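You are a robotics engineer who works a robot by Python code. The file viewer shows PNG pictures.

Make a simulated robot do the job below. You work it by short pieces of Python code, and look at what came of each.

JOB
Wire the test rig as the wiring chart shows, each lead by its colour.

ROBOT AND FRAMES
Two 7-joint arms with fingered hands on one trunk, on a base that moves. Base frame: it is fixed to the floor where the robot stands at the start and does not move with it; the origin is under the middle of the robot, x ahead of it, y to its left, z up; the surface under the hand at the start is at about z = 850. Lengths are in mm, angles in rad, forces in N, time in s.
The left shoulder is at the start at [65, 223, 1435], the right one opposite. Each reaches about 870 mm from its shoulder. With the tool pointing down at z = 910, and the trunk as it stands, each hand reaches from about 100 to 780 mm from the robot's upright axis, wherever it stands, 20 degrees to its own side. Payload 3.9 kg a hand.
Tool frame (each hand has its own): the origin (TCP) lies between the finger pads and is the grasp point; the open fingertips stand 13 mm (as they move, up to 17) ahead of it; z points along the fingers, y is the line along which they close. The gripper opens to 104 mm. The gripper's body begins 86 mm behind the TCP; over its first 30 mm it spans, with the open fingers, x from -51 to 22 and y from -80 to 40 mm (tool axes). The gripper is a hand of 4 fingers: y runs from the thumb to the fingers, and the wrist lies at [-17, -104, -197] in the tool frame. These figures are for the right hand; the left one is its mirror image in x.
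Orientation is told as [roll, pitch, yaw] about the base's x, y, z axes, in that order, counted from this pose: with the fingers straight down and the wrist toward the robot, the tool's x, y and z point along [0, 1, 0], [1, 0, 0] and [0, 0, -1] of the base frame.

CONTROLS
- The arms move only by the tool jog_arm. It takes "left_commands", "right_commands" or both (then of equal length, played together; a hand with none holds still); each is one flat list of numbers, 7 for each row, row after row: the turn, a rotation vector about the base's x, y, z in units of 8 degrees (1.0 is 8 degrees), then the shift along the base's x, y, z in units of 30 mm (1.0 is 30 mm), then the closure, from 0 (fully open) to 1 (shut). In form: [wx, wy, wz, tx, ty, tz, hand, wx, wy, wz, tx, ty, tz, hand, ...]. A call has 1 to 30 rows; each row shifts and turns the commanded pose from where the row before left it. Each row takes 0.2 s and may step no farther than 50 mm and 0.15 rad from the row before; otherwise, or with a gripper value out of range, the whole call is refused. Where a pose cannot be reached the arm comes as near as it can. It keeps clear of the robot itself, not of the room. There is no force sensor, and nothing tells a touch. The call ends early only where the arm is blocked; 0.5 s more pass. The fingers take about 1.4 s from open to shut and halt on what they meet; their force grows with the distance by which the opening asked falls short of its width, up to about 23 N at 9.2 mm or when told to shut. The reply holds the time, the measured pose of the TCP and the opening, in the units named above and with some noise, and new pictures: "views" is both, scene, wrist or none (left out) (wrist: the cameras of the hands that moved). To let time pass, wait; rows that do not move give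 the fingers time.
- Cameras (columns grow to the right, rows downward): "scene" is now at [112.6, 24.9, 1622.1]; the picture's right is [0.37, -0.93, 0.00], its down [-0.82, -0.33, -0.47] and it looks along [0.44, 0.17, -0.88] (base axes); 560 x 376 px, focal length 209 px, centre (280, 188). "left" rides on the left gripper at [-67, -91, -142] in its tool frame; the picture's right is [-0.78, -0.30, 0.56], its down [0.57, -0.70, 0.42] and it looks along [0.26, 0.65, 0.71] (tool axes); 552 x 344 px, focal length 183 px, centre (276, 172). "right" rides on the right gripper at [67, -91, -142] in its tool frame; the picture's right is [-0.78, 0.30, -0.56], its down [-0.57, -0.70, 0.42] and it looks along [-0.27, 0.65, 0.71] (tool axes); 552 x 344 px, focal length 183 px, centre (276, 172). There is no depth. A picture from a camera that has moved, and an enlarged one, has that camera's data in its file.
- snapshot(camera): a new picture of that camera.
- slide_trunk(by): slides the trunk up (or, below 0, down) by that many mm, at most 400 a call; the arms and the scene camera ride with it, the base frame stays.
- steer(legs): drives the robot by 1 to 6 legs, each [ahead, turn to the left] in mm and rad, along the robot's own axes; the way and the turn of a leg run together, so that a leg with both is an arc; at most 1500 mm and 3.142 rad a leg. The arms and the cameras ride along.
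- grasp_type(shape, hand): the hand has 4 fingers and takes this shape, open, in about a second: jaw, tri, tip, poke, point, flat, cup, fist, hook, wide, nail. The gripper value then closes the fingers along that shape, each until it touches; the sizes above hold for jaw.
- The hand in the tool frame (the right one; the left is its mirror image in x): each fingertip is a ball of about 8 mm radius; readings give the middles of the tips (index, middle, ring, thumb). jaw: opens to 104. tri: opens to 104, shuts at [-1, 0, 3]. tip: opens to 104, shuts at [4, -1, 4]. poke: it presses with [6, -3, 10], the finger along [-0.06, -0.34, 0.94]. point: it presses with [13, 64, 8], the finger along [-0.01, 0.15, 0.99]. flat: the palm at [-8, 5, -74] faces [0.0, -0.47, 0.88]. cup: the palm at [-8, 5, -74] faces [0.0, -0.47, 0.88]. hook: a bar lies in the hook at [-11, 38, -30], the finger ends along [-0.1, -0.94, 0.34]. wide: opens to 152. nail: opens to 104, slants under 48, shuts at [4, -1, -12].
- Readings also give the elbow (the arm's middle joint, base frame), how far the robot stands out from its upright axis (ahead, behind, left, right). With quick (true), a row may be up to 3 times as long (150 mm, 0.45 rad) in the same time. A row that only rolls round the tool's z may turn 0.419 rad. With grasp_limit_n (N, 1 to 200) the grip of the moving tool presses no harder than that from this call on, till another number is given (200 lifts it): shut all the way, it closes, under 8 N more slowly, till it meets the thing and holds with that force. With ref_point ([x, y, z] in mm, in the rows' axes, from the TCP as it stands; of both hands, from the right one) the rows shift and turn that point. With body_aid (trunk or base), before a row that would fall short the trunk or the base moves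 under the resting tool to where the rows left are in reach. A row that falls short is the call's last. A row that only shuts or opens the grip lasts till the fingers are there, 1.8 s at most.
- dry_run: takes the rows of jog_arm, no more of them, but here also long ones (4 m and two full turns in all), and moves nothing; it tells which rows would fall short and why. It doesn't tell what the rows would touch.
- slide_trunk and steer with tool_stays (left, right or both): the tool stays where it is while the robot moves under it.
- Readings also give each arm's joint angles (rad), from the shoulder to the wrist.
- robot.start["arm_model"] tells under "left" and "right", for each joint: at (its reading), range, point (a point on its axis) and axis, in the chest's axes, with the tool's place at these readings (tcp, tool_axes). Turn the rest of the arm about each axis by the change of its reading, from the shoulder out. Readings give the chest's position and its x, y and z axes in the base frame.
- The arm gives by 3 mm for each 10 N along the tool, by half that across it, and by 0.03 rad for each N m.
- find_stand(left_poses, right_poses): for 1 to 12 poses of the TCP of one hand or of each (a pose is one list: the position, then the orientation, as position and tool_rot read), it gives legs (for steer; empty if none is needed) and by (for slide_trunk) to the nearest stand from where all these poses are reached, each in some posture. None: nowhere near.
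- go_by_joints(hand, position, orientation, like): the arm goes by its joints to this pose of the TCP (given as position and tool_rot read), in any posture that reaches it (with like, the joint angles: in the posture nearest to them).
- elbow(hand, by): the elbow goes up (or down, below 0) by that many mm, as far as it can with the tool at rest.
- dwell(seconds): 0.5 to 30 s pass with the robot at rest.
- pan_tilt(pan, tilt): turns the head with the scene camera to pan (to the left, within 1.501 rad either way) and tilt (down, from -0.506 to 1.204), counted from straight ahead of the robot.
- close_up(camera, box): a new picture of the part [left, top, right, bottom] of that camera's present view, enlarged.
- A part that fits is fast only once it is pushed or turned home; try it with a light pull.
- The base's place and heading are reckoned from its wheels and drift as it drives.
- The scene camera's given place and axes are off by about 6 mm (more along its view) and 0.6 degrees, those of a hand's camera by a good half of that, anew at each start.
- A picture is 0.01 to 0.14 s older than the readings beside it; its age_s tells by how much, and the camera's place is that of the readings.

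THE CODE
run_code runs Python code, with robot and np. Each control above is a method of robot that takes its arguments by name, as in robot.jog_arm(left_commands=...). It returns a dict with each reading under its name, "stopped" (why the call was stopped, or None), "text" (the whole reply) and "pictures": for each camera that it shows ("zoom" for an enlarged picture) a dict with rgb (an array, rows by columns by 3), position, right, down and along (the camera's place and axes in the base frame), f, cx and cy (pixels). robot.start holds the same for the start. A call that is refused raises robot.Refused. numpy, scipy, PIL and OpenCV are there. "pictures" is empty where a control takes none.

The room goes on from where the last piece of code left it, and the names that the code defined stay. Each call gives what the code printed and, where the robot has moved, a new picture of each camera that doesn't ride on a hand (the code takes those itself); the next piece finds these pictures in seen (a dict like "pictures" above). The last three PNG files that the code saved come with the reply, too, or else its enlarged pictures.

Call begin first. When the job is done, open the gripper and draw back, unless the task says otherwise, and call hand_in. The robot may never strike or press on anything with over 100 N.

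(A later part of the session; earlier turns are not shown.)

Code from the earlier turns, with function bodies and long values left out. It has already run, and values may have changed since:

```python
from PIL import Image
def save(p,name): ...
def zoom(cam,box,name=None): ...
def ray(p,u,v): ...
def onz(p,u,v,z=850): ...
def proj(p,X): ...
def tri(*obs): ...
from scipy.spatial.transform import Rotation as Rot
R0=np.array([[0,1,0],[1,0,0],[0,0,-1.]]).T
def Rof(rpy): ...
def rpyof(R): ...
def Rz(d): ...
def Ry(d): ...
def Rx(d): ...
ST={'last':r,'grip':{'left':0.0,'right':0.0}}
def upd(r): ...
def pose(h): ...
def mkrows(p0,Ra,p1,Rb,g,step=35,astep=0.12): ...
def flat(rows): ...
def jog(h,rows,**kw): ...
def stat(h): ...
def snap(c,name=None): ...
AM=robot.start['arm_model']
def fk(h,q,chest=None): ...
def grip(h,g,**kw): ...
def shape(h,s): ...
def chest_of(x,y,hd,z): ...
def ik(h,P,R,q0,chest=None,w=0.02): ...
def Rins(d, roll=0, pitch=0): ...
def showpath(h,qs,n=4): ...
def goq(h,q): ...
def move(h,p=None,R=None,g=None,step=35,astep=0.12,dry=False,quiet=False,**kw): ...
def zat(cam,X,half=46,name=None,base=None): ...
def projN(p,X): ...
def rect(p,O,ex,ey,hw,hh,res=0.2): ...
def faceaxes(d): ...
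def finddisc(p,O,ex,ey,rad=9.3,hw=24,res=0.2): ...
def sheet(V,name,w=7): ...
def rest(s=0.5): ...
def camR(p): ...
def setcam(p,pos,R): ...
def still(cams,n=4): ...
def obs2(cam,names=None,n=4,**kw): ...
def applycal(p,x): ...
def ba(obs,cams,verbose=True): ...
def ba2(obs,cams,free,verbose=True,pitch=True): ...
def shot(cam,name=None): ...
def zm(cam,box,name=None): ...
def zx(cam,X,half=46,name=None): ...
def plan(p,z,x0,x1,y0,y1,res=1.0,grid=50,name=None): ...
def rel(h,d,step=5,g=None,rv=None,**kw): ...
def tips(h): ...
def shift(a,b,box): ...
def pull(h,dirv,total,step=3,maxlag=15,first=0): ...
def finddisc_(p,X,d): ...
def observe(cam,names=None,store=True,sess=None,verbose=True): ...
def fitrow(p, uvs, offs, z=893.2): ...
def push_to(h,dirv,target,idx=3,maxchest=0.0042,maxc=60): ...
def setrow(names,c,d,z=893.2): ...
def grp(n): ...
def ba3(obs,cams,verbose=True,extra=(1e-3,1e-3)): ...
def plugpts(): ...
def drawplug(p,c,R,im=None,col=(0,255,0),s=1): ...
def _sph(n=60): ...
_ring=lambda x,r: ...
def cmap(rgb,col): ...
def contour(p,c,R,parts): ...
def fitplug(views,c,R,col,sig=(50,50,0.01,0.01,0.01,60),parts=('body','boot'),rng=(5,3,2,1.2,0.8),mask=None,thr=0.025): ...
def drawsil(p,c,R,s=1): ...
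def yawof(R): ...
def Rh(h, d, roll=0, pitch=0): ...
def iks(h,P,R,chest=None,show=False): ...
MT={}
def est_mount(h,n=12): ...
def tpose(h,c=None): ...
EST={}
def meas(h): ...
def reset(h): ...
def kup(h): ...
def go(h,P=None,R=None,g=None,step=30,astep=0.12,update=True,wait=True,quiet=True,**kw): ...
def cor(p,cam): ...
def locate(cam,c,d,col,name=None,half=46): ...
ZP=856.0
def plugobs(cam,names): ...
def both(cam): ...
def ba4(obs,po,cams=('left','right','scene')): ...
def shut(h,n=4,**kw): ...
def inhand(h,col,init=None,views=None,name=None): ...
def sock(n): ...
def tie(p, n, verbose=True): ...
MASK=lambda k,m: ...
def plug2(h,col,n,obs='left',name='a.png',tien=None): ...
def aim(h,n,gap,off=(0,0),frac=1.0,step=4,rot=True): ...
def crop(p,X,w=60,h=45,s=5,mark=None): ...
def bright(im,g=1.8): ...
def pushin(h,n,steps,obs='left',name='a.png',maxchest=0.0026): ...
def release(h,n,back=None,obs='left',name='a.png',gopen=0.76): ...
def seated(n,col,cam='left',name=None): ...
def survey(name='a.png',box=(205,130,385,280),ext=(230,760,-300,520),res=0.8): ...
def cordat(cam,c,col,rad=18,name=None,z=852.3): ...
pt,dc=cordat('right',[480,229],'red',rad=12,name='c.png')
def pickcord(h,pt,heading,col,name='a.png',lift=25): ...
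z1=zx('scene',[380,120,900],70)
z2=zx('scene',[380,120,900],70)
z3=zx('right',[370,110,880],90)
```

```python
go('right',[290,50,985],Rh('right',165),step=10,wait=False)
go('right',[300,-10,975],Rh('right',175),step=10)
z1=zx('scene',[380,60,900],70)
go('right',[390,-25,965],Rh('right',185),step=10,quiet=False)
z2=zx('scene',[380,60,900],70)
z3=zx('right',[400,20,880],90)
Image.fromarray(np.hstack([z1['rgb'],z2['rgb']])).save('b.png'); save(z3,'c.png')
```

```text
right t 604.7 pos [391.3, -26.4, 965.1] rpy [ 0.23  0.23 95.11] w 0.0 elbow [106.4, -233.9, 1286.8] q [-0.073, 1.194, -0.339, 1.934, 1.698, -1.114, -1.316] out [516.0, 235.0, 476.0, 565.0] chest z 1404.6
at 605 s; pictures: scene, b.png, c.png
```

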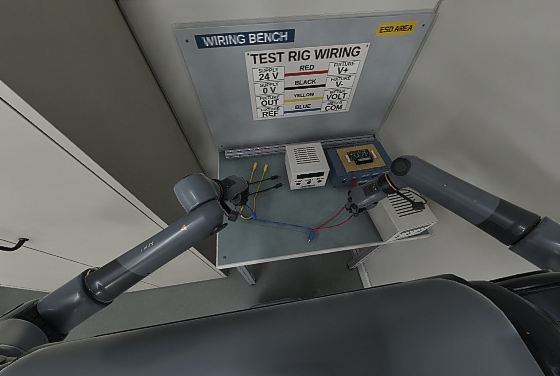

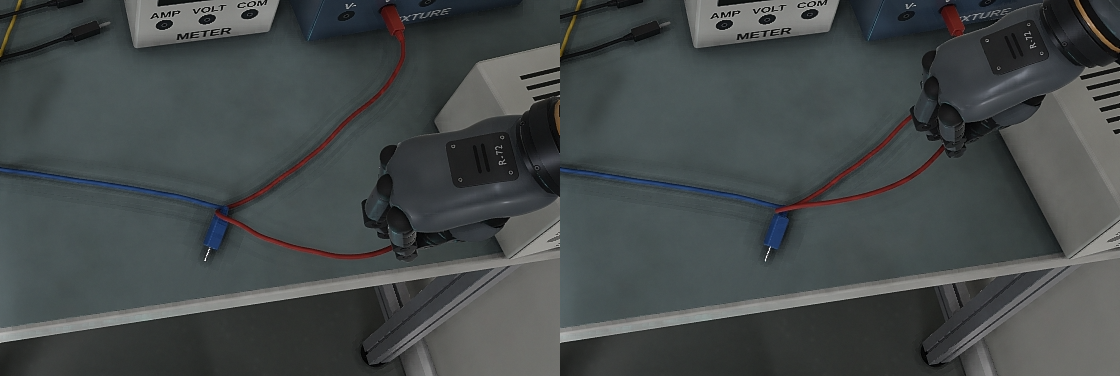

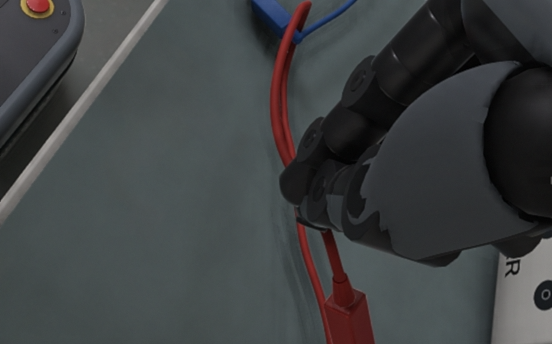

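```python
go('right',[400,-25,925],step=8)
z1=zx('right',[420,-25,870],70)
go('right',[375,-28,890],step=6)
z2=zx('right',[420,-25,870],70)
go('right',[355,-30,864],step=5,update=False)
grip('right',0.76); rest()
go('right',[355,-30,900],step=8,wait=False)
go('right',[400,-60,1030],Rz(40)@R0,step=25)
go('right',[440,-130,1070],Rz(-10)@R0,step=25)
Image.fromarray(np.hstack([z1['rgb'],z2['rgb']])).save('b.png')
zs=survey()
```

```text
grip 0.76 w 24.8 [[9.0, 20.1, 3.8], [-10.9, 20.1, 4.4], [-29.8, -7.2, -53.5], [0.6, -22.0, 2.8]]
at 620 s; pictures: scene, b.png, a.png
```

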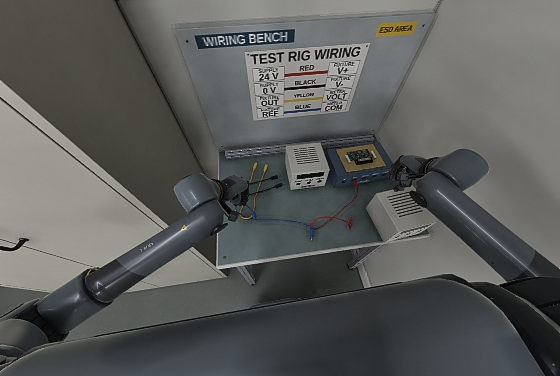

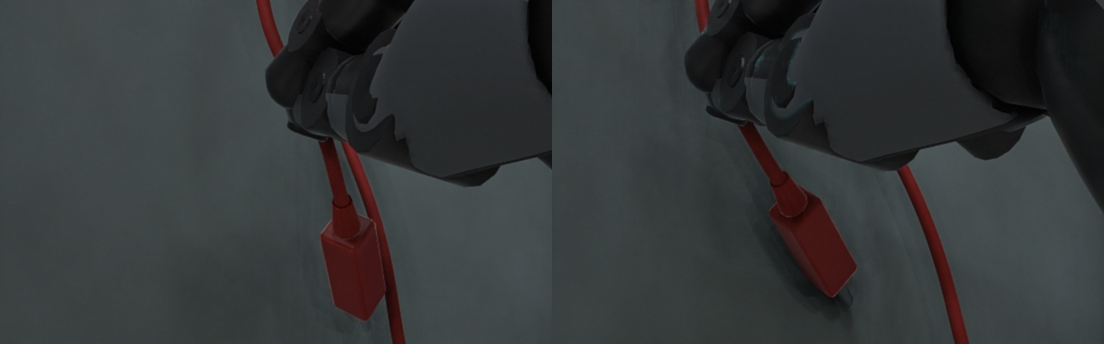

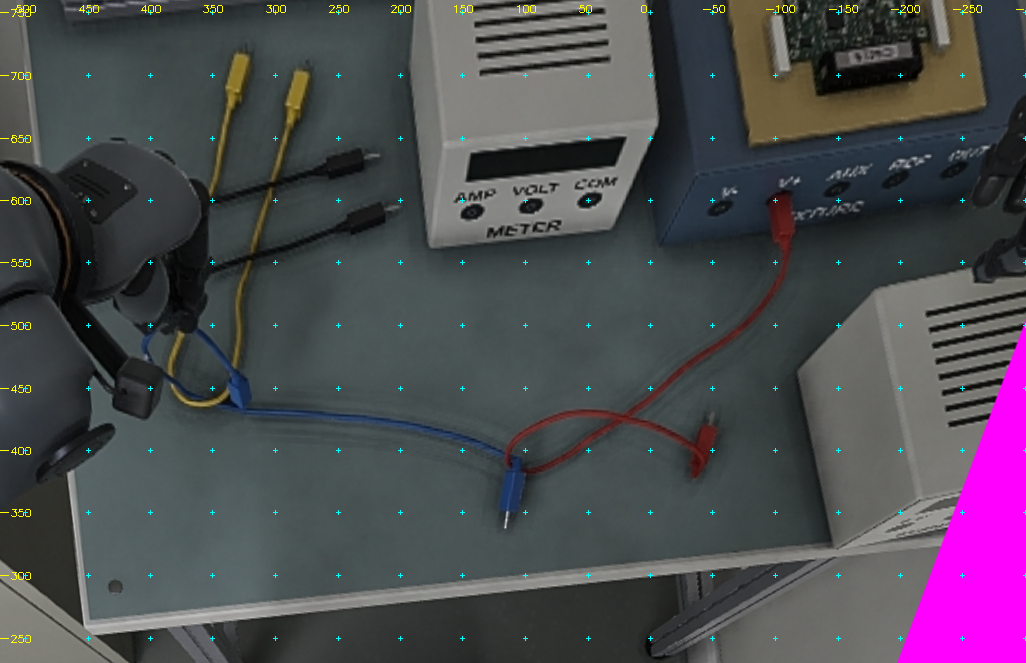

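```python
z1=zx('scene',[400,20,860],46,'a.png')
go('right',[430,-80,990],Rz(-10)@R0,step=25)
z2=zx('right',[400,30,865],100,'b.png'); z3=zx('left',[400,30,865],46,'c.png')
```

```text
at 621 s; pictures: scene, a.png, b.png, c.png
```

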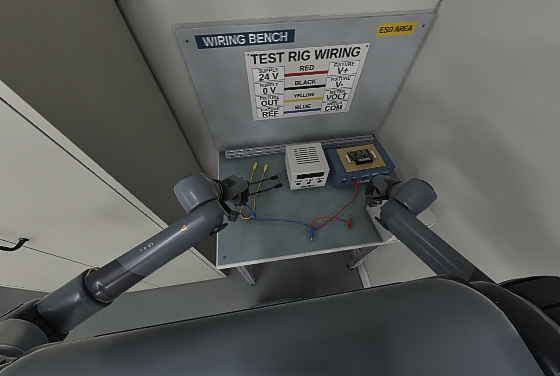

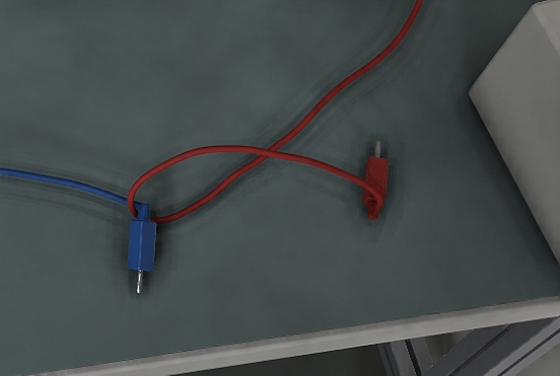

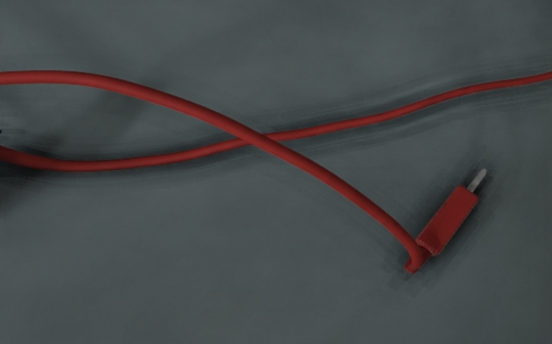

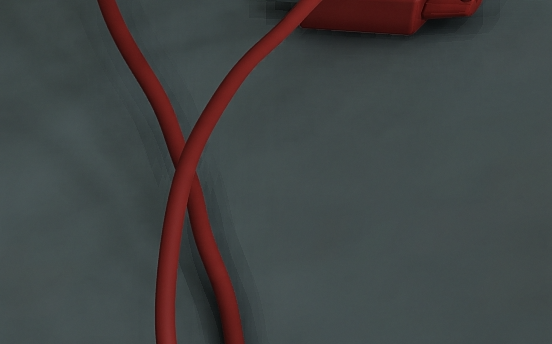

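```python
grip('right',0.82)
go('right',[430,60,990],Rz(-15)@R0,step=25,wait=False)
go('right',[435,150,930],Rz(-20)@R0,step=20,quiet=False)
pt,dc=cordat('right',[412,160],'blue',rad=12,name='c.png')
z=zx('right',[400,130,860],60,'a.png')
```

```text
grip 0.82 w 19.5 [[8.5, 16.2, 4.2], [-10.9, 16.9, 3.8], [-29.8, -7.2, -53.5], [0.5, -18.2, 2.7]]
right t 626.4 pos [434.0, 150.2, 929.6] rpy [  0.06  -0.17 -19.71] w 18.7 elbow [67.0, -52.3, 1127.2] q [-0.094, 0.353, -0.735, 1.866, -0.419, -1.342, 1.283] out [516.0, 235.0, 476.0, 377.0] chest z 1404.5
cord [410.12 160.42] 77.3 width 4.111979166666667
at 626 s; pictures: scene, c.png, a.png
```

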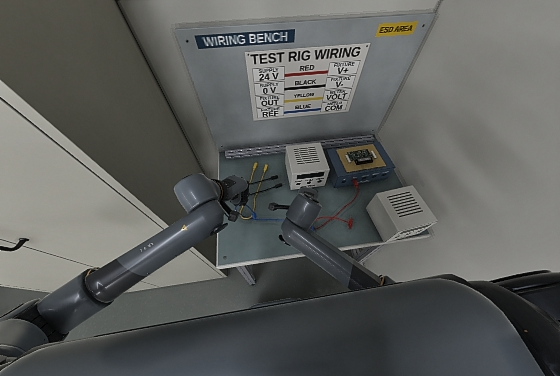

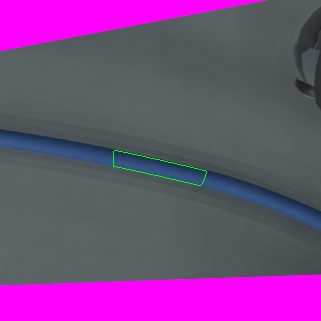

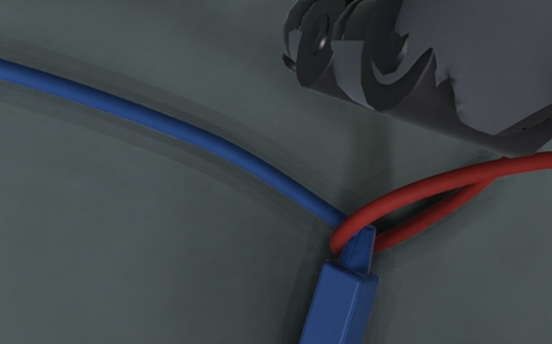

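```python
pt,dc=cordat('right',[412,170],'blue',rad=12)
pickcord('right',pt,dc,'blue',lift=12)
ims=[]
for P in ([440,160,874],[470,155,874],[495,165,880]):
    go('right',P,step=6); ims.append(zx('right',[420,115,860],70)['rgb'])
ims.append(zx('scene',[420,100,860],60)['rgb'][:344,:552])
sheet(ims,'b.png',2)
```

```text
cord [412.16 169.97] -101.7 width 4.203125
!! off right 28.8 91.1
right t 629.5 pos [422.9, 158.8, 909.3] rpy [   0.23   -0.11 -100.61] w 18.7 elbow [129.8, 82.6, 1126.9] q [0.169, -0.112, -0.536, 1.326, -0.443, -2.011, 2.374] out [556.0, 235.0, 476.0, 287.0] chest z 1404.5
!! off right 46.0 91.2
right t 630.2 pos [423.0, 159.1, 909.4] rpy [   0.23   -0.11 -100.5 ] w 18.7 elbow [129.8, 82.6, 1126.9] q [0.169, -0.11, -0.536, 1.328, -0.443, -2.011, 2.374] out [556.0, 235.0, 476.0, 286.0] chest z 1404.5
[413.23 166.92 865.41]
  shut 637.9 0.2 [[6.4, 2.9, 3.8], [-11.0, 15.2, 2.3], [-2.0, -2.9, 2.4]]
  shut 639.0 0.2 [[7.1, 1.2, 2.5], [-11.2, 12.1, 1.7], [-4.5, 3.3, 0.9]]
  shut 639.7 0.2 [[7.1, 1.2, 2.5], [-11.2, 12.1, 1.7], [-4.8, 3.2, 0.8]]
[[7.5, -1.0, 3.0], [-10.9, 11.5, 1.7], [-30.8, -5.6, -62.3], [-4.7, -0.1, 0.4]]
!! off right 10.5 0.1
right t 642.9 pos [430.1, 163.3, 873.1] rpy [   0.11   -0.11 -100.55] w 0.2 elbow [161.8, 61.7, 1129.8] q [0.272, 0.009, -0.7, 1.223, -0.162, -1.965, 2.557] out [562.0, 235.0, 477.0, 290.0] chest z 1402.4
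!! off right 26.7 0.1
right t 647.4 pos [471.2, 154.1, 874.9] rpy [   0.11   -0.11 -100.55] w 0.2 elbow [265.3, 8.6, 1188.0] q [0.642, 0.318, -1.169, 1.237, 0.581, -1.887, 2.882] out [603.0, 235.0, 477.0, 341.0] chest z 1402.4
at 647 s; pictures: scene, a.png, b.png
```

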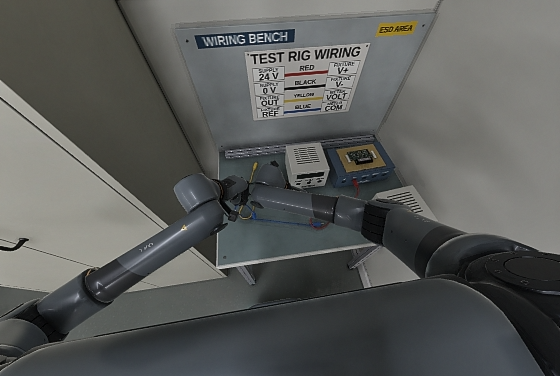

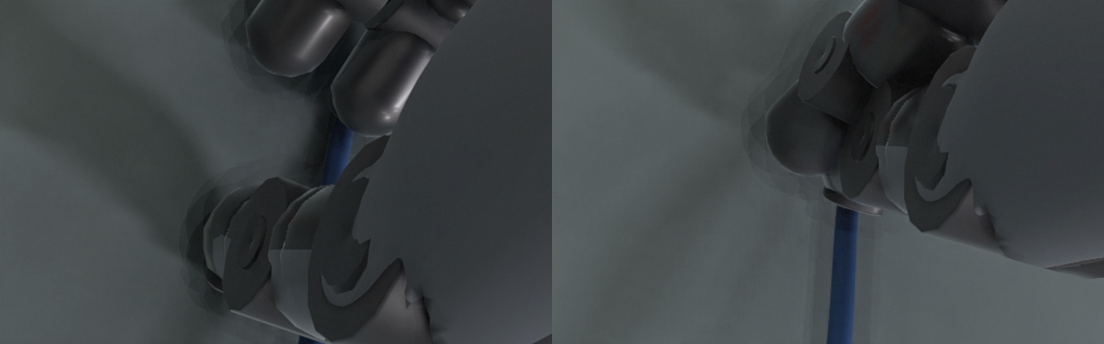

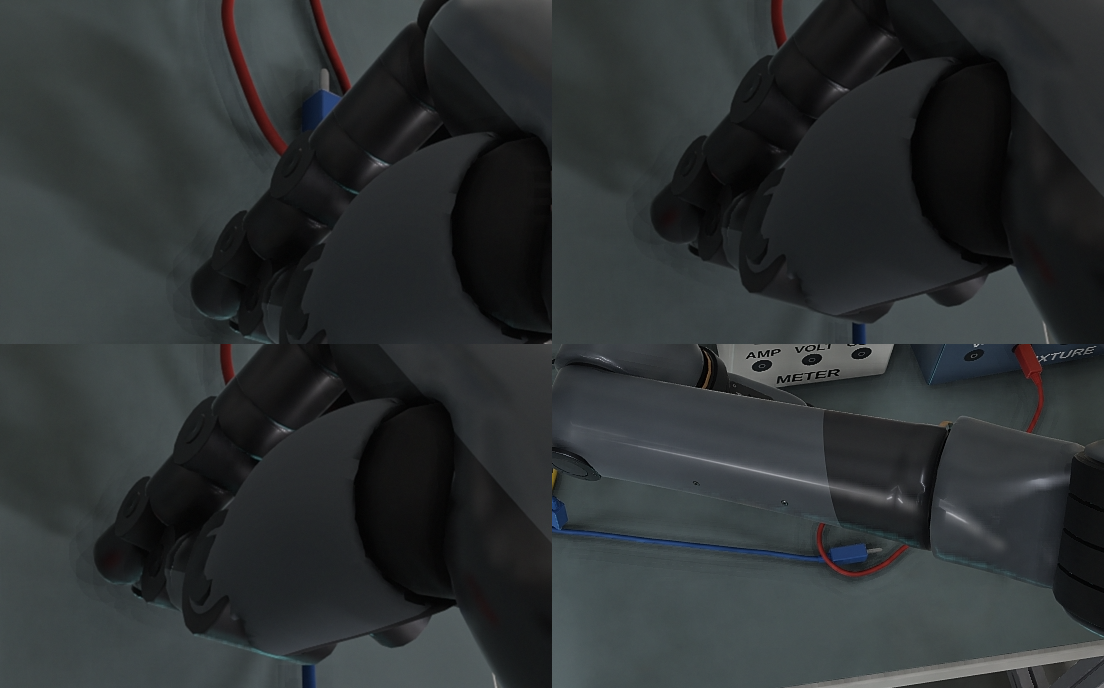

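```python
_go=go
class Off(Exception): pass
def go(h,*a,**k):
    ok=_go(h,*a,**k)
    if not ok and k.get('update',True) and not k.get('soft'): raise Off(h)
    return ok
def near(d,ref,period=180): return d+period*round((ref-d)/period)
grip('right',0.82)
go('right',[450,140,915],Rz(-80)@R0,step=10)
go('right',[430,60,1000],Rz(-30)@R0,step=25)
go('right',[440,-120,1060],Rz(-10)@R0,step=30,quiet=False)
zs=survey(); z=zx('scene',[400,50,860],46,'b.png')
```

```text
grip 0.82 w 18.1 [[7.8, 16.6, 4.3], [-11.1, 17.2, 3.4], [-29.8, -6.9, -53.5], [0.6, -18.8, 3.0]]
right t 655.5 pos [441.3, -120.9, 1057.0] rpy [ 0.23  0.23 -9.8 ] w 18.3 elbow [110.8, -246.8, 1492.1] q [0.504, 1.953, -1.386, 2.264, 0.14, -0.534, 1.876] out [516.0, 235.0, 476.0, 570.0] chest z 1404.1
at 656 s; pictures: scene, a.png, b.png
```

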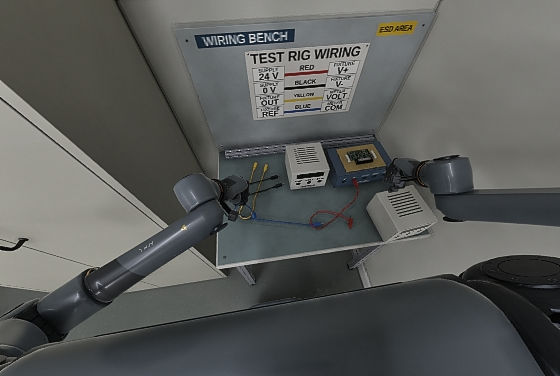

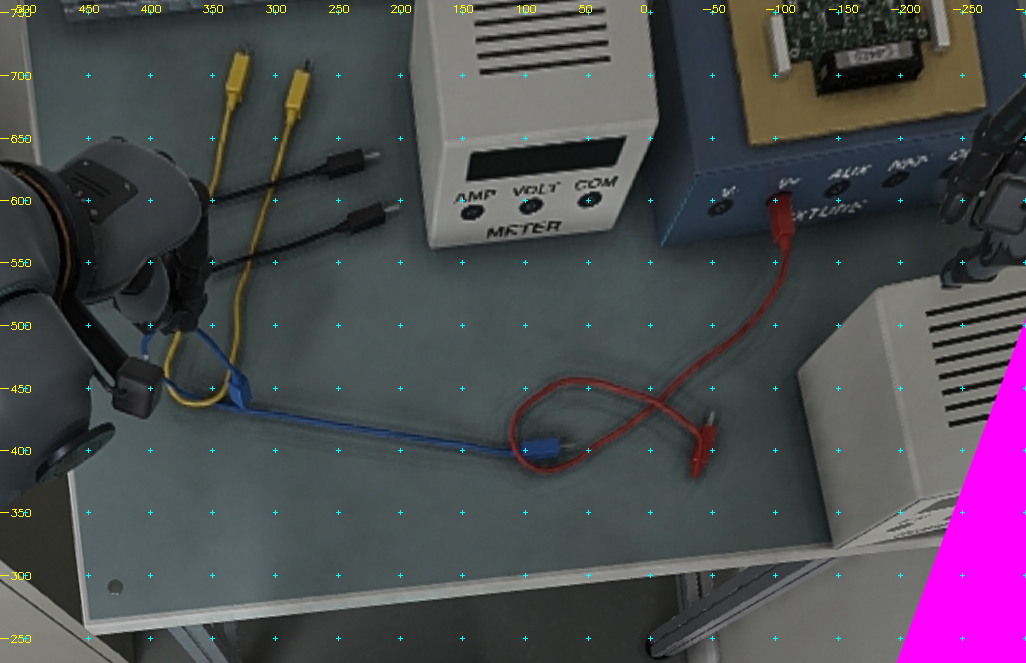

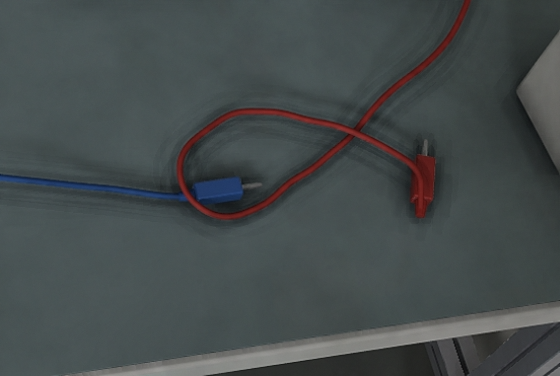

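```python
upd(robot.elbow(hand='right',by=-320)); rest(); reset('right'); stat('right')
go('left',[435,400,1005],step=8)
go('left',[445,450,995],step=8,quiet=False)
zs=survey(); z=zx('scene',[400,80,860],46,'b.png')
```

```text
right t 656.5 pos [441.3, -120.8, 1057.0] rpy [ 0.23  0.23 -9.8 ] w 18.3 elbow [110.8, -246.8, 1492.1] q [0.504, 1.953, -1.386, 2.264, 0.14, -0.534, 1.876] out [516.0, 235.0, 476.0, 570.0] chest z 1404.1
left t 661.2 pos [445.4, 449.6, 994.9] rpy [ -0.11   0.17 -29.56] w 0.1 elbow [71.7, 702.2, 1232.0] q [0.229, 0.965, -0.778, 2.07, 0.597, -0.86, 0.379] out [553.0, 235.0, 523.0, 570.0] chest z 1404.5
at 662 s; pictures: scene, a.png, b.png
```

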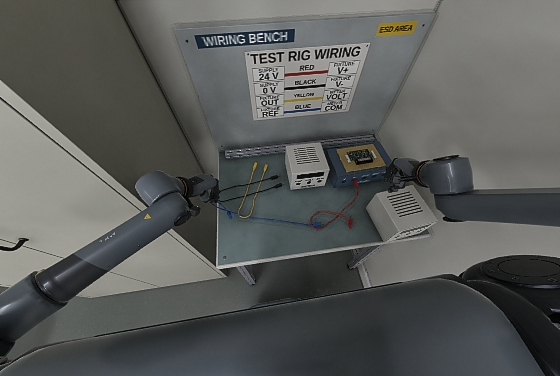

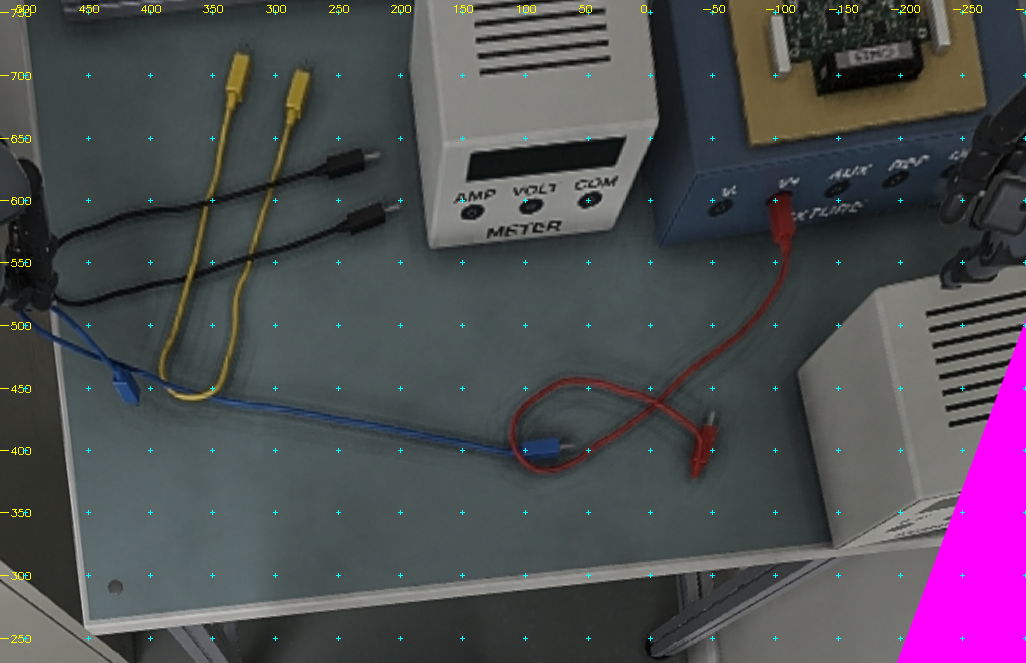

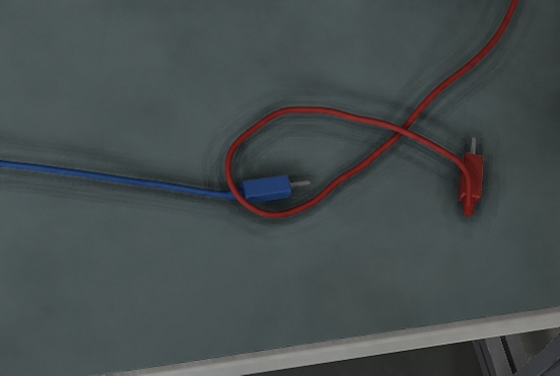

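```python
def repost(h,q0=None):
    P,R=EST[h][:2]; q=iks(h,P,R,show=True)
    qa=np.array(ST['last'][h+'_joint angles'])
    dev=max(np.linalg.norm(fk(h,qa+(q-qa)*t)[0]-fk(h,qa)[0]) for t in np.linspace(0,1,9)); low=min(fk(h,qa+(q-qa)*t)[0][2] for t in np.linspace(0,1,9)); print('dev',dev,'low',low)
    return q,dev
q,dev=repost('right')
go('left',[445,490,1020],step=6)
go('left',[445,495,1060],step=6,quiet=False)
zs=survey(); z=zx('scene',[400,80,860],46,'b.png')
r=upd(robot.elbow(hand='right',by=-100)); print(r['text'][:300]); stat('right')
```

```text
right [ 441. -121. 1058.] (array([-0.19,  0.08,  0.3 ,  2.23,  0.14, -1.43,  0.02]), 'mg 0.29', 'elbow', array([  36.,   -7., 1117.]))
dev 263.86417266098755 low 1057.5461678089869
left t 666.6 pos [445.5, 495.9, 1060.2] rpy [ -0.11   0.17 -29.56] w 0.1 elbow [59.4, 736.9, 1288.7] q [0.23, 1.175, -0.634, 2.19, 0.841, -0.874, 0.328] out [557.0, 235.0, 556.0, 571.0] chest z 1402.5
time: 667.9
left_position: [445.4, 496.0, 1060.0]
left_tool_rot: [-0.002, 0.003, -0.516]
left_grip_width: 0.1
left_shape: tri
left_fingertips: [[-6.2, 3.1, 3.7], [11.0, 0.6, 2.6], [30.3, -6.0, -61.2], [1.6, 0.2, 0.3]]
left_joint angles: [0.23, 1.175, -0.635, 2.19, 0.841, -0.874, 0.328]
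left_elbow: [
right t 667.9 pos [440.9, -121.2, 1057.0] rpy [ 0.23  0.23 -9.8 ] w 18.3 elbow [110.8, -246.8, 1492.1] q [0.504, 1.951, -1.388, 2.262, 0.138, -0.534, 1.876] out [557.0, 235.0, 556.0, 571.0] chest z 1402.5
at 668 s; pictures: scene, a.png, b.png
```

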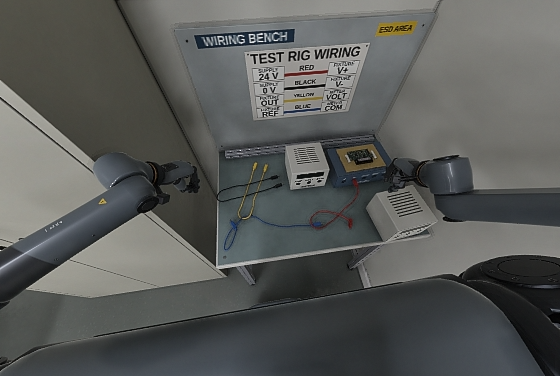

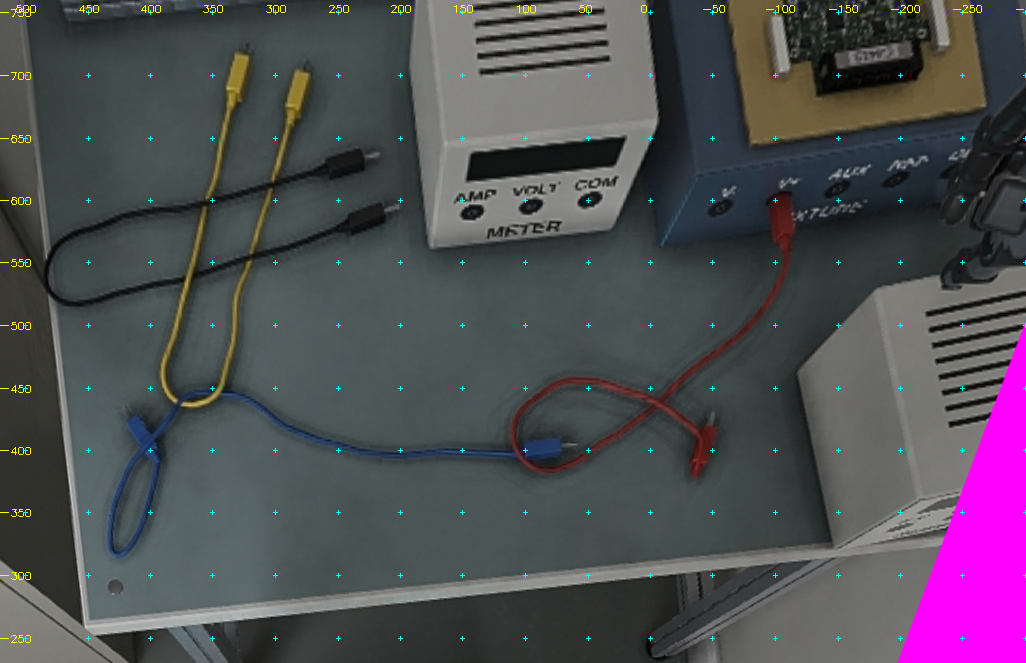

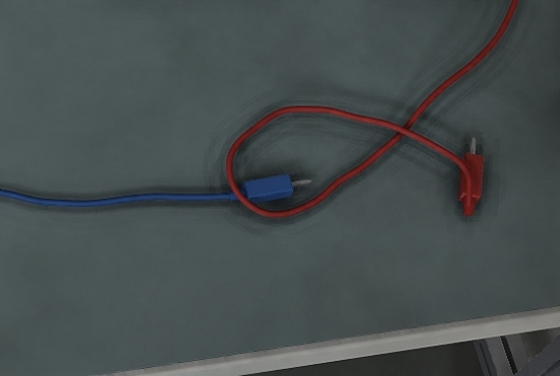

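```python
grip('left',0.7); go('left',[400,470,1060],Rz(-20)@R0)
def jac(h,q):
    P,R,pts,axs=fk(h,q); return np.vstack([np.cross(axs,P-pts).T/300,axs.T])
def selfmotion(h,q,sign,n=40,ds=0.1):
    P,R,_,_=fk(h,q); rg=np.array(AM[h]['range']); out=[]; prev=None
    for i in range(n):
        v=np.linalg.svd(jac(h,q))[2][-1]
        if prev is None: v=v*np.sign(fk(h,q+v*1e-3)[2][3][2]-fk(h,q)[2][3][2])*sign
        elif v@prev<0: v=-v
        prev=v; q=q+v*ds
        for k in range(3):
            p,r,pts,_=fk(h,q); q=q+np.linalg.pinv(jac(h,q))@np.r_[(P-p)/300,Rot.from_matrix(R@r.T).as_rotvec()]
        out.append((q.copy(),pts[3],np.minimum(q-rg[:,0],rg[:,1]-q).min()))
    return out
sm=selfmotion('right',np.array(ST['last']['right_joint angles']),-1,60)
for q,e,m in sm[::4]: print(q,e.round(),round(m,2))
```

```text
grip 0.7 w 30.4 [[-9.0, 23.3, 4.0], [10.6, 23.7, 4.0], [30.6, -7.3, -54.6], [0.8, -23.0, 2.4]]
[ 0.57  1.95 -1.46  2.26  0.13 -0.53  1.87] [ 111. -246. 1488.] 0.25
[ 0.85  1.95 -1.75  2.26  0.12 -0.54  1.86] [ 110. -246. 1487.] 0.25
[ 1.13  1.95 -2.03  2.26  0.1  -0.54  1.85] [ 110. -246. 1487.] 0.26
[ 1.41  1.95 -2.32  2.25  0.09 -0.54  1.84] [ 109. -246. 1486.] 0.24
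[ 1.69  1.96 -2.61  2.23  0.09 -0.54  1.83] [ 107. -246. 1484.] -0.04
[ 1.97  1.97 -2.89  2.22  0.09 -0.55  1.8 ] [ 105. -247. 1482.] -0.32
[ 2.25  2.02 -3.14  2.2   0.13 -0.57  1.72] [  95. -248. 1470.] -0.58
[ 2.39  2.2  -3.21  2.21  0.24 -0.65  1.45] [  64. -250. 1430.] -0.65
[ 2.46  2.43 -3.19  2.23  0.33 -0.76  1.17] [  31. -241. 1376.] -0.62
[ 2.52  2.68 -3.14  2.23  0.37 -0.89  0.9 ] [   4. -214. 1316.] -0.58
[ 2.59  2.95 -3.09  2.22  0.37 -1.02  0.65] [ -11. -171. 1257.] -0.52
[ 2.68  3.22 -3.01  2.21  0.33 -1.14  0.4 ] [ -11. -113. 1207.] -0.65
[ 2.78  3.48 -2.92  2.19  0.25 -1.24  0.17] [   4.  -47. 1171.] -0.91
[ 2.91  3.72 -2.8   2.16  0.15 -1.32 -0.06] [  32.   20. 1153.] -1.15
[ 3.08  3.93 -2.65  2.13  0.04 -1.37 -0.28] [  69.   80. 1154.] -1.36
at 672 s; pictures: scene
```

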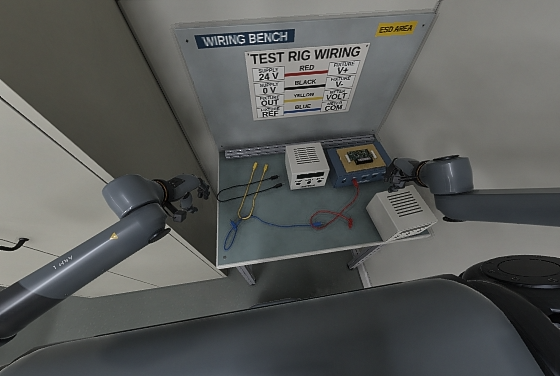

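```python
sm=selfmotion('right',np.array(ST['last']['right_joint angles']),+1,64)
for i,(q,e,m) in enumerate(sm):
    if i%4==0: print(i,q,e.round(),round(m,2))
```

```text
0 [ 0.43  1.95 -1.32  2.26  0.14 -0.53  1.88] [ 111. -246. 1489.] 0.25
4 [ 0.16  1.96 -1.03  2.25  0.15 -0.53  1.89] [ 112. -245. 1490.] 0.26
8 [-0.12  1.97 -0.75  2.24  0.16 -0.52  1.91] [ 114. -244. 1492.] 0.28
12 [-0.4   1.99 -0.47  2.21  0.15 -0.51  1.96] [ 118. -240. 1498.] 0.3
16 [-0.62  2.09 -0.29  2.18  0.04 -0.46  2.15] [ 135. -227. 1517.] 0.33
20 [-0.7   2.24 -0.27  2.14 -0.14 -0.41  2.45] [ 161. -205. 1541.] 0.33
24 [-0.74  2.37 -0.27  2.1  -0.33 -0.37  2.77] [ 184. -181. 1558.] 0.19
28 [-0.78  2.51 -0.28  2.06 -0.53 -0.36  3.08] [ 207. -152. 1572.] -0.08
32 [-0.82  2.67 -0.29  2.03 -0.71 -0.38  3.4 ] [ 232. -117. 1581.] -0.4
36 [-0.87  2.85 -0.31  2.   -0.84 -0.45  3.71] [ 258.  -71. 1584.] -0.71
40 [-0.93  3.08 -0.37  1.99 -0.91 -0.56  4.  ] [ 283.  -11. 1574.] -1.0
44 [-1.02  3.33 -0.45  1.98 -0.92 -0.7   4.25] [ 302.   53. 1547.] -1.25
48 [-1.13  3.58 -0.57  1.98 -0.87 -0.85  4.47] [ 308.  113. 1504.] -1.47
52 [-1.27  3.81 -0.72  1.98 -0.8  -0.99  4.67] [ 302.  159. 1450.] -1.67
56 [-1.45  4.   -0.9   1.99 -0.7  -1.11  4.85] [ 285.  190. 1393.] -1.85
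60 [-1.66  4.13 -1.13  1.99 -0.61 -1.2   5.01] [ 262.  204. 1342.] -2.01
at 672 s; pictures: none, as the robot has not moved
```

```python
qa=np.array(ST['last']['right_joint angles']); qb=iks('right',[450,-40,1080],Rz(-10)@R0,show=True)
for t in np.linspace(0,1,7):
    P,R,pts,_=fk('right',qa+(qb-qa)*t); print(round(t,2),'tcp',P.round(),'wrist',pts[5].round(),'elbow',pts[3].round(),'cam',(P+R@MT['right'][0]).round())
```

```text
right [ 450  -40 1080] (array([-0.17,  0.02,  0.07,  2.3 , -0.08, -1.5 ,  0.16]), 'mg 0.22', 'elbow', array([  44.,   19., 1113.]))
0.0 tcp [ 440. -121. 1056.] wrist [ 335. -121. 1253.] elbow [ 111. -246. 1489.] cam [ 363.  -41. 1199.]
0.17 tcp [ 475.    6. 1051.] wrist [ 356.  -26. 1237.] elbow [ 150. -250. 1405.] cam [ 364.   59. 1184.]
0.33 tcp [ 501.  100. 1084.] wrist [ 363.   46. 1251.] elbow [ 164. -232. 1317.] cam [ 365.  133. 1200.]
0.5 tcp [ 524.  135. 1133.] wrist [ 368.   79. 1282.] elbow [ 154. -192. 1234.] cam [ 376.  166. 1233.]
0.67 tcp [ 537.  105. 1162.] wrist [ 373.   67. 1308.] elbow [ 125. -133. 1169.] cam [ 392.  153. 1260.]
0.83 tcp [ 520.   33. 1144.] wrist [ 370.   21. 1309.] elbow [  85.  -61. 1127.] cam [ 398.  103. 1258.]
1.0 tcp [ 450.  -40. 1080.] wrist [ 344.  -38. 1277.] elbow [  44.   19. 1113.] cam [ 372.   41. 1222.]
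at 672 s; pictures: none, as the robot has not moved
```

```python
for t in (0.33,0.67,1.0):
    e=goq('right',qa+(qb-qa)*t); print(e)
    if e>0.8: break
rest(); reset('right'); stat('right')
```

```text
right t 674.3 pos [500.6, 99.5, 1082.3] rpy [ -1.2  -13.06  16.27] w 18.3 elbow [163.6, -230.6, 1311.7] q [0.251, 1.29, -0.873, 2.271, 0.073, -0.862, 1.278] out [564.0, 235.0, 553.0, 563.0] chest z 1402.7
0.034618529344434434
right t 675.8 pos [537.9, 103.6, 1163.0] rpy [ -1.6  -21.08   9.22] w 18.3 elbow [137.2, -161.2, 1198.3] q [0.091, 0.817, -0.476, 2.295, 0.021, -1.148, 0.88] out [594.0, 235.0, 553.0, 501.0] chest z 1402.2
0.1623171047477565
right t 677.8 pos [450.8, -38.5, 1079.1] rpy [  0.17   0.11 -10.14] w 18.3 elbow [41.7, 20.7, 1114.4] q [-0.175, 0.021, 0.065, 2.295, -0.075, -1.496, 0.169] out [518.0, 235.0, 553.0, 389.0] chest z 1402.7
0.008612671910502162
right t 678.4 pos [450.8, -38.5, 1079.5] rpy [  0.11   0.11 -10.26] w 18.3 elbow [46.4, 17.8, 1116.6] q [-0.173, 0.023, 0.065, 2.295, -0.075, -1.497, 0.171] out [518.0, 235.0, 553.0, 389.0] chest z 1402.7
at 678 s; pictures: scene
```

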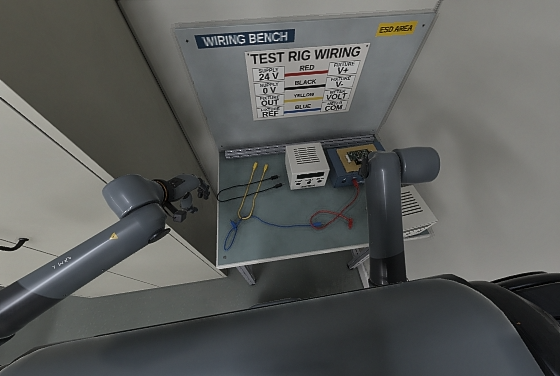

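```python
def low(h,lim=-200):
    r=ST['last']; dz=r[h+'_elbow'][2]-r['chest position'][2]
    if dz>lim:
        upd(robot.elbow(hand=h,by=float(max(-300,-255-dz)))); rest(); EST[h][2]+=0.5; EST[h][3]+=0.01; kup(h); stat(h)
low('left')
grip('right',0.72)
go('right',[440,-70,960],Rz(-20)@R0,step=25)
zA=zx('right',[405,-25,865],50,'a.png')
go('right',[430,-70,930],Rh('right',-12),step=20,quiet=False)
zB=zx('right',[405,-25,865],50,'b.png')
c,d,_=locate('right',[405,-43],-14,'red','c.png')
```

```text
left t 680.2 pos [400.3, 470.1, 1058.2] rpy [  0.06  -0.23 -20.17] w 30.6 elbow [-14.4, 614.2, 1154.0] q [-0.129, 0.565, -0.349, 2.321, 0.41, -1.292, 0.159] out [518.0, 235.0, 442.0, 389.0] chest z 1402.6
grip 0.72 w 28.0 [[9.0, 22.0, 4.5], [-11.4, 21.9, 3.5], [-29.8, -6.9, -53.5], [0.1, -23.1, 2.6]]
right t 686.3 pos [431.1, -69.2, 929.6] rpy [   0.17   -0.06 -102.22] w 28.6 elbow [95.3, -10.0, 1120.2] q [-0.012, 0.159, -0.18, 1.625, -0.431, -1.878, 1.979] out [541.0, 235.0, 443.0, 418.0] chest z 1404.0
red right [402.98 -42.05 856.  ] -16.1 (58, 52)
at 686 s; pictures: scene, a.png, b.png, c.png
```

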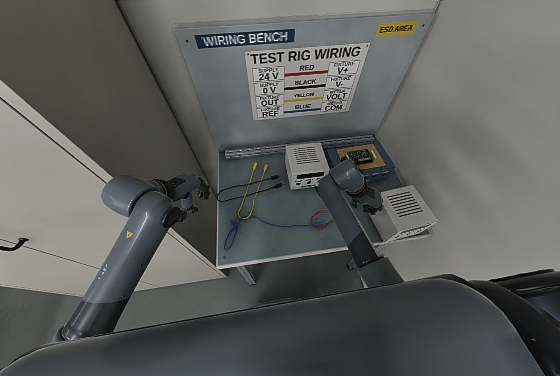

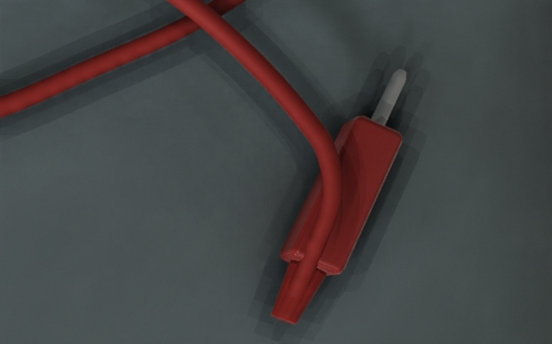

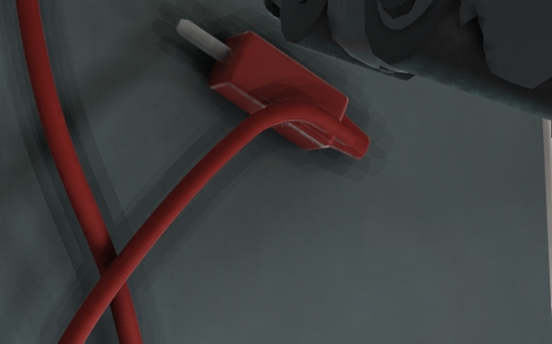

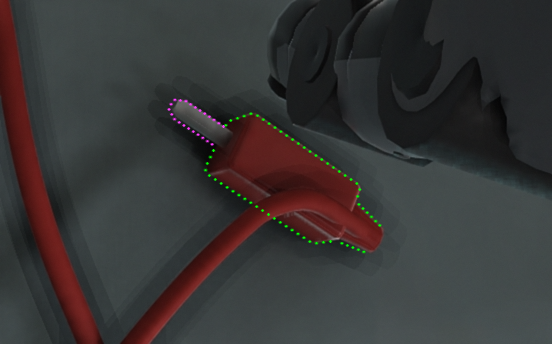

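```python
fw=Rz(d)@np.array([1.,0,0]); Rg=Rh('right',d); ims=[]
go('right',np.r_[c[:2]+fw[:2]*40,890],Rg,step=12,wait=False)
go('right',np.r_[c[:2]+fw[:2]*40,866],Rg,step=5); ims.append(zx('right',c+fw*10,60)['rgb'])
for u in (22,8,-4):
    go('right',np.r_[c[:2]+fw[:2]*u,866],Rg,step=3); ims.append(zx('right',c+fw*10,60)['rgb'])
sheet([bright(i,1.3) for i in ims],'a.png',2)
```

```text
at 695 s; pictures: scene, a.png
```

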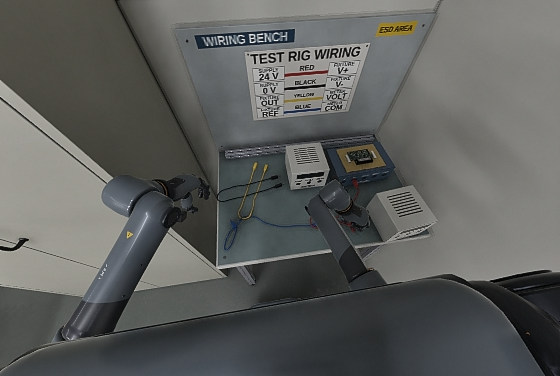

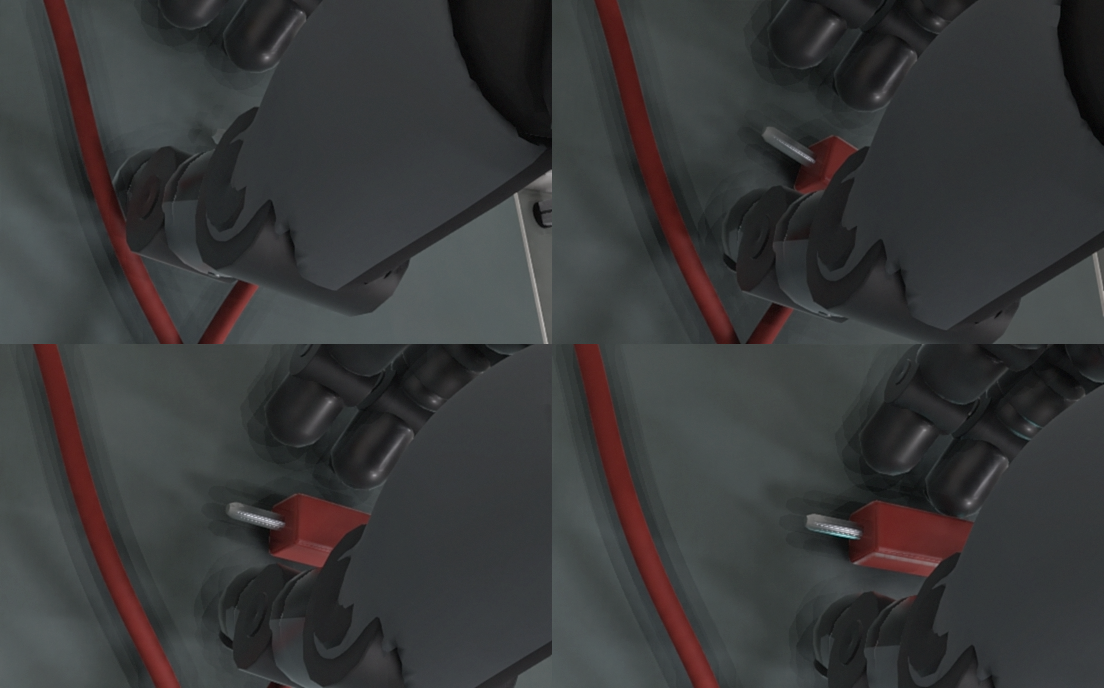

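```python
z=zx('right',c+fw*0,46,'b.png')
zs_=zx('scene',c,46,'c.png')
z0=zx('right',c+fw*10,60)
t=onz(z0,808-552,521-344,ZP); b=onz(z0,862-552,530-344,ZP); d1=np.degrees(np.arctan2(*(t-b)[[1,0]])); print(t,b,d1)
c1=t-28.5*(t-b)/np.linalg.norm(t-b)
cc,RR,q=fitplug([z],c1,Rz(d1),'red',parts=('body','pin'),mask=lambda k,m:m[0]>-8,rng=(3,2,1.2,0.8)); print(cc,yawof(RR),q)
Image.fromarray(drawsil(z,cc,RR)).save('a.png')
print(EST['right'][1].T@(cc-EST['right'][0]))
```

```text
[417.13 -42.33 856.  ] [403.78 -44.1  856.  ] 7.589624663458709
[388.89 -45.26 856.  ] 6.0052157075264825 (56, 54)
[-8.8   6.68  9.79]
at 695 s; pictures: b.png, c.png, a.png
```

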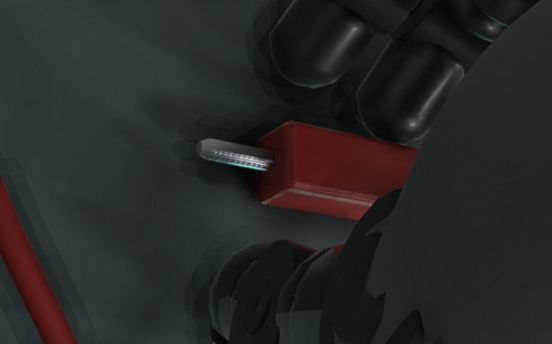

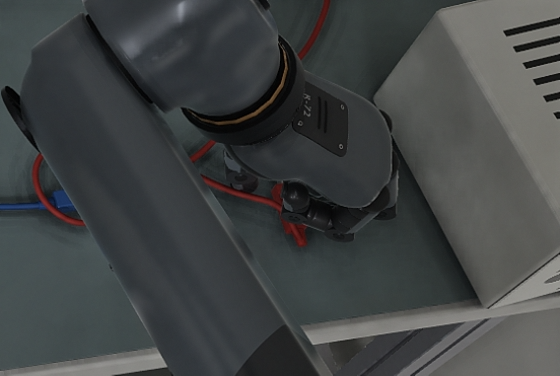

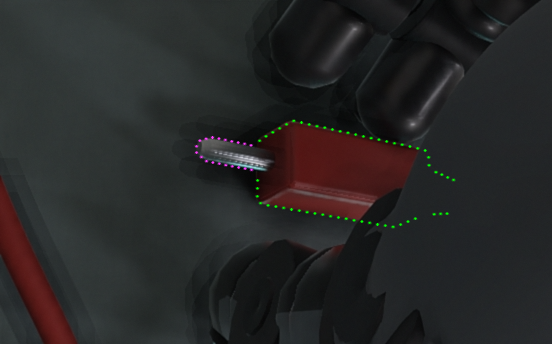

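```python
def relocate(h,c,d,col,name=None):
    z=zx(h,np.r_[c[:2],ZP],46)
    best=None
    for du in (0,-4):
        for dd in (0,8,-8):
            try: res=fitplug([z],np.r_[c[:2],ZP]+Rz(d)@np.array([du,0,0.]),Rz(d+dd),col,parts=('body','pin'),mask=lambda k,m:m[0]>-8,rng=(4,3,2,1.2,0.8))
            except Exception: continue
            if best is None or res[2][1]>best[2][1]: best=res
    cc,RR,q=best; print(col,cc,round(yawof(RR),1),q,'in tool',EST[h][1].T@(cc-EST[h][0]))
    im=drawsil(z,cc,RR)
    if name: Image.fromarray(im).save(name)
    return cc,yawof(RR),im
c,d=cc,6.0; fw=Rz(d)@np.array([1.,0,0])
go('right',np.r_[c[:2]+fw[:2]*3,865.5],Rh('right',d+2),step=2,astep=0.05)
c,d,im1=relocate('right',c,d,'red'); fw=Rz(d)@np.array([1.,0,0])
go('right',np.r_[c[:2]-fw[:2]*4,865.5],Rh('right',d),step=2,astep=0.05)
c,d,im2=relocate('right',c,d,'red')
Image.fromarray(np.hstack([im1,im2])).save('a.png'); zs_=zx('scene',c,46,'c.png')
```

```text
red [384.75 -42.58 856.  ] 57.1 (21, 15) in tool [-7.   -3.14  9.64]
Traceback (most recent call last):
  File "code111", line 18, in <module>
    c,d,im2=relocate('right',c,d,'red')
            ~~~~~~~~^^^^^^^^^^^^^^^^^^^
  File "code111", line 10, in relocate
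    cc,RR,q=best; print(col,cc,round(yawof(RR),1),q,'in tool',EST[h][1].T@(cc-EST[h][0]))
    ^^^^^^^
TypeError: cannot unpack non-iterable NoneType object
at 702 s; pictures: scene, 1562_zoom.png, 1567_zoom.png
```

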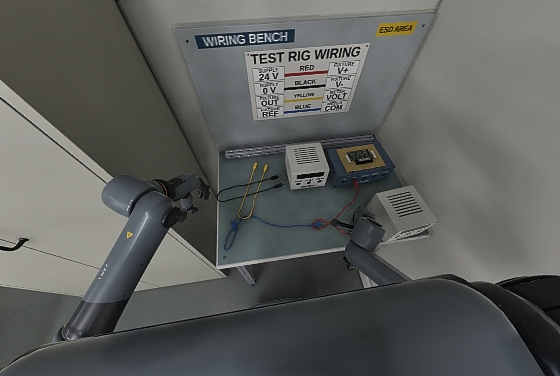

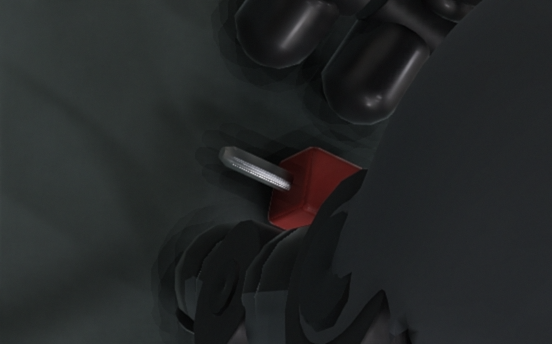

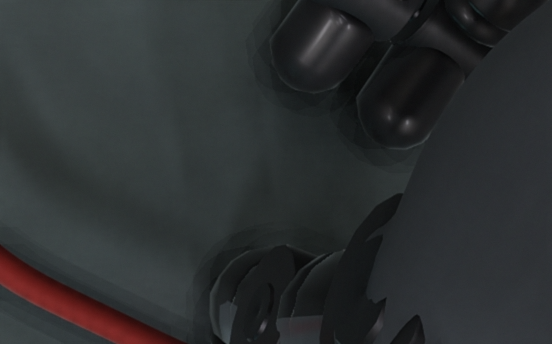

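```python
stat('right')
z1=zx('scene',[390,-30,860],46)
go('right',EST['right'][0]+[0,0,60],step=8)
go('right',[430,-110,1040],Rz(-10)@R0,step=25)
z2=zx('scene',[390,0,860],46); z3=zx('right',[390,-20,860],60,'b.png')
Image.fromarray(np.hstack([z1['rgb'],z2['rgb']])).save('a.png')
```

```text
right t 702.3 pos [381.8, -46.6, 866.6] rpy [  0.46   0.06 -32.77] w 28.7 elbow [-11.0, -143.0, 1182.7] q [-0.401, 0.667, -0.513, 1.869, -0.337, -1.033, 1.52] out [518.0, 235.0, 442.0, 465.0] chest z 1403.6
at 707 s; pictures: scene, b.png, a.png
```

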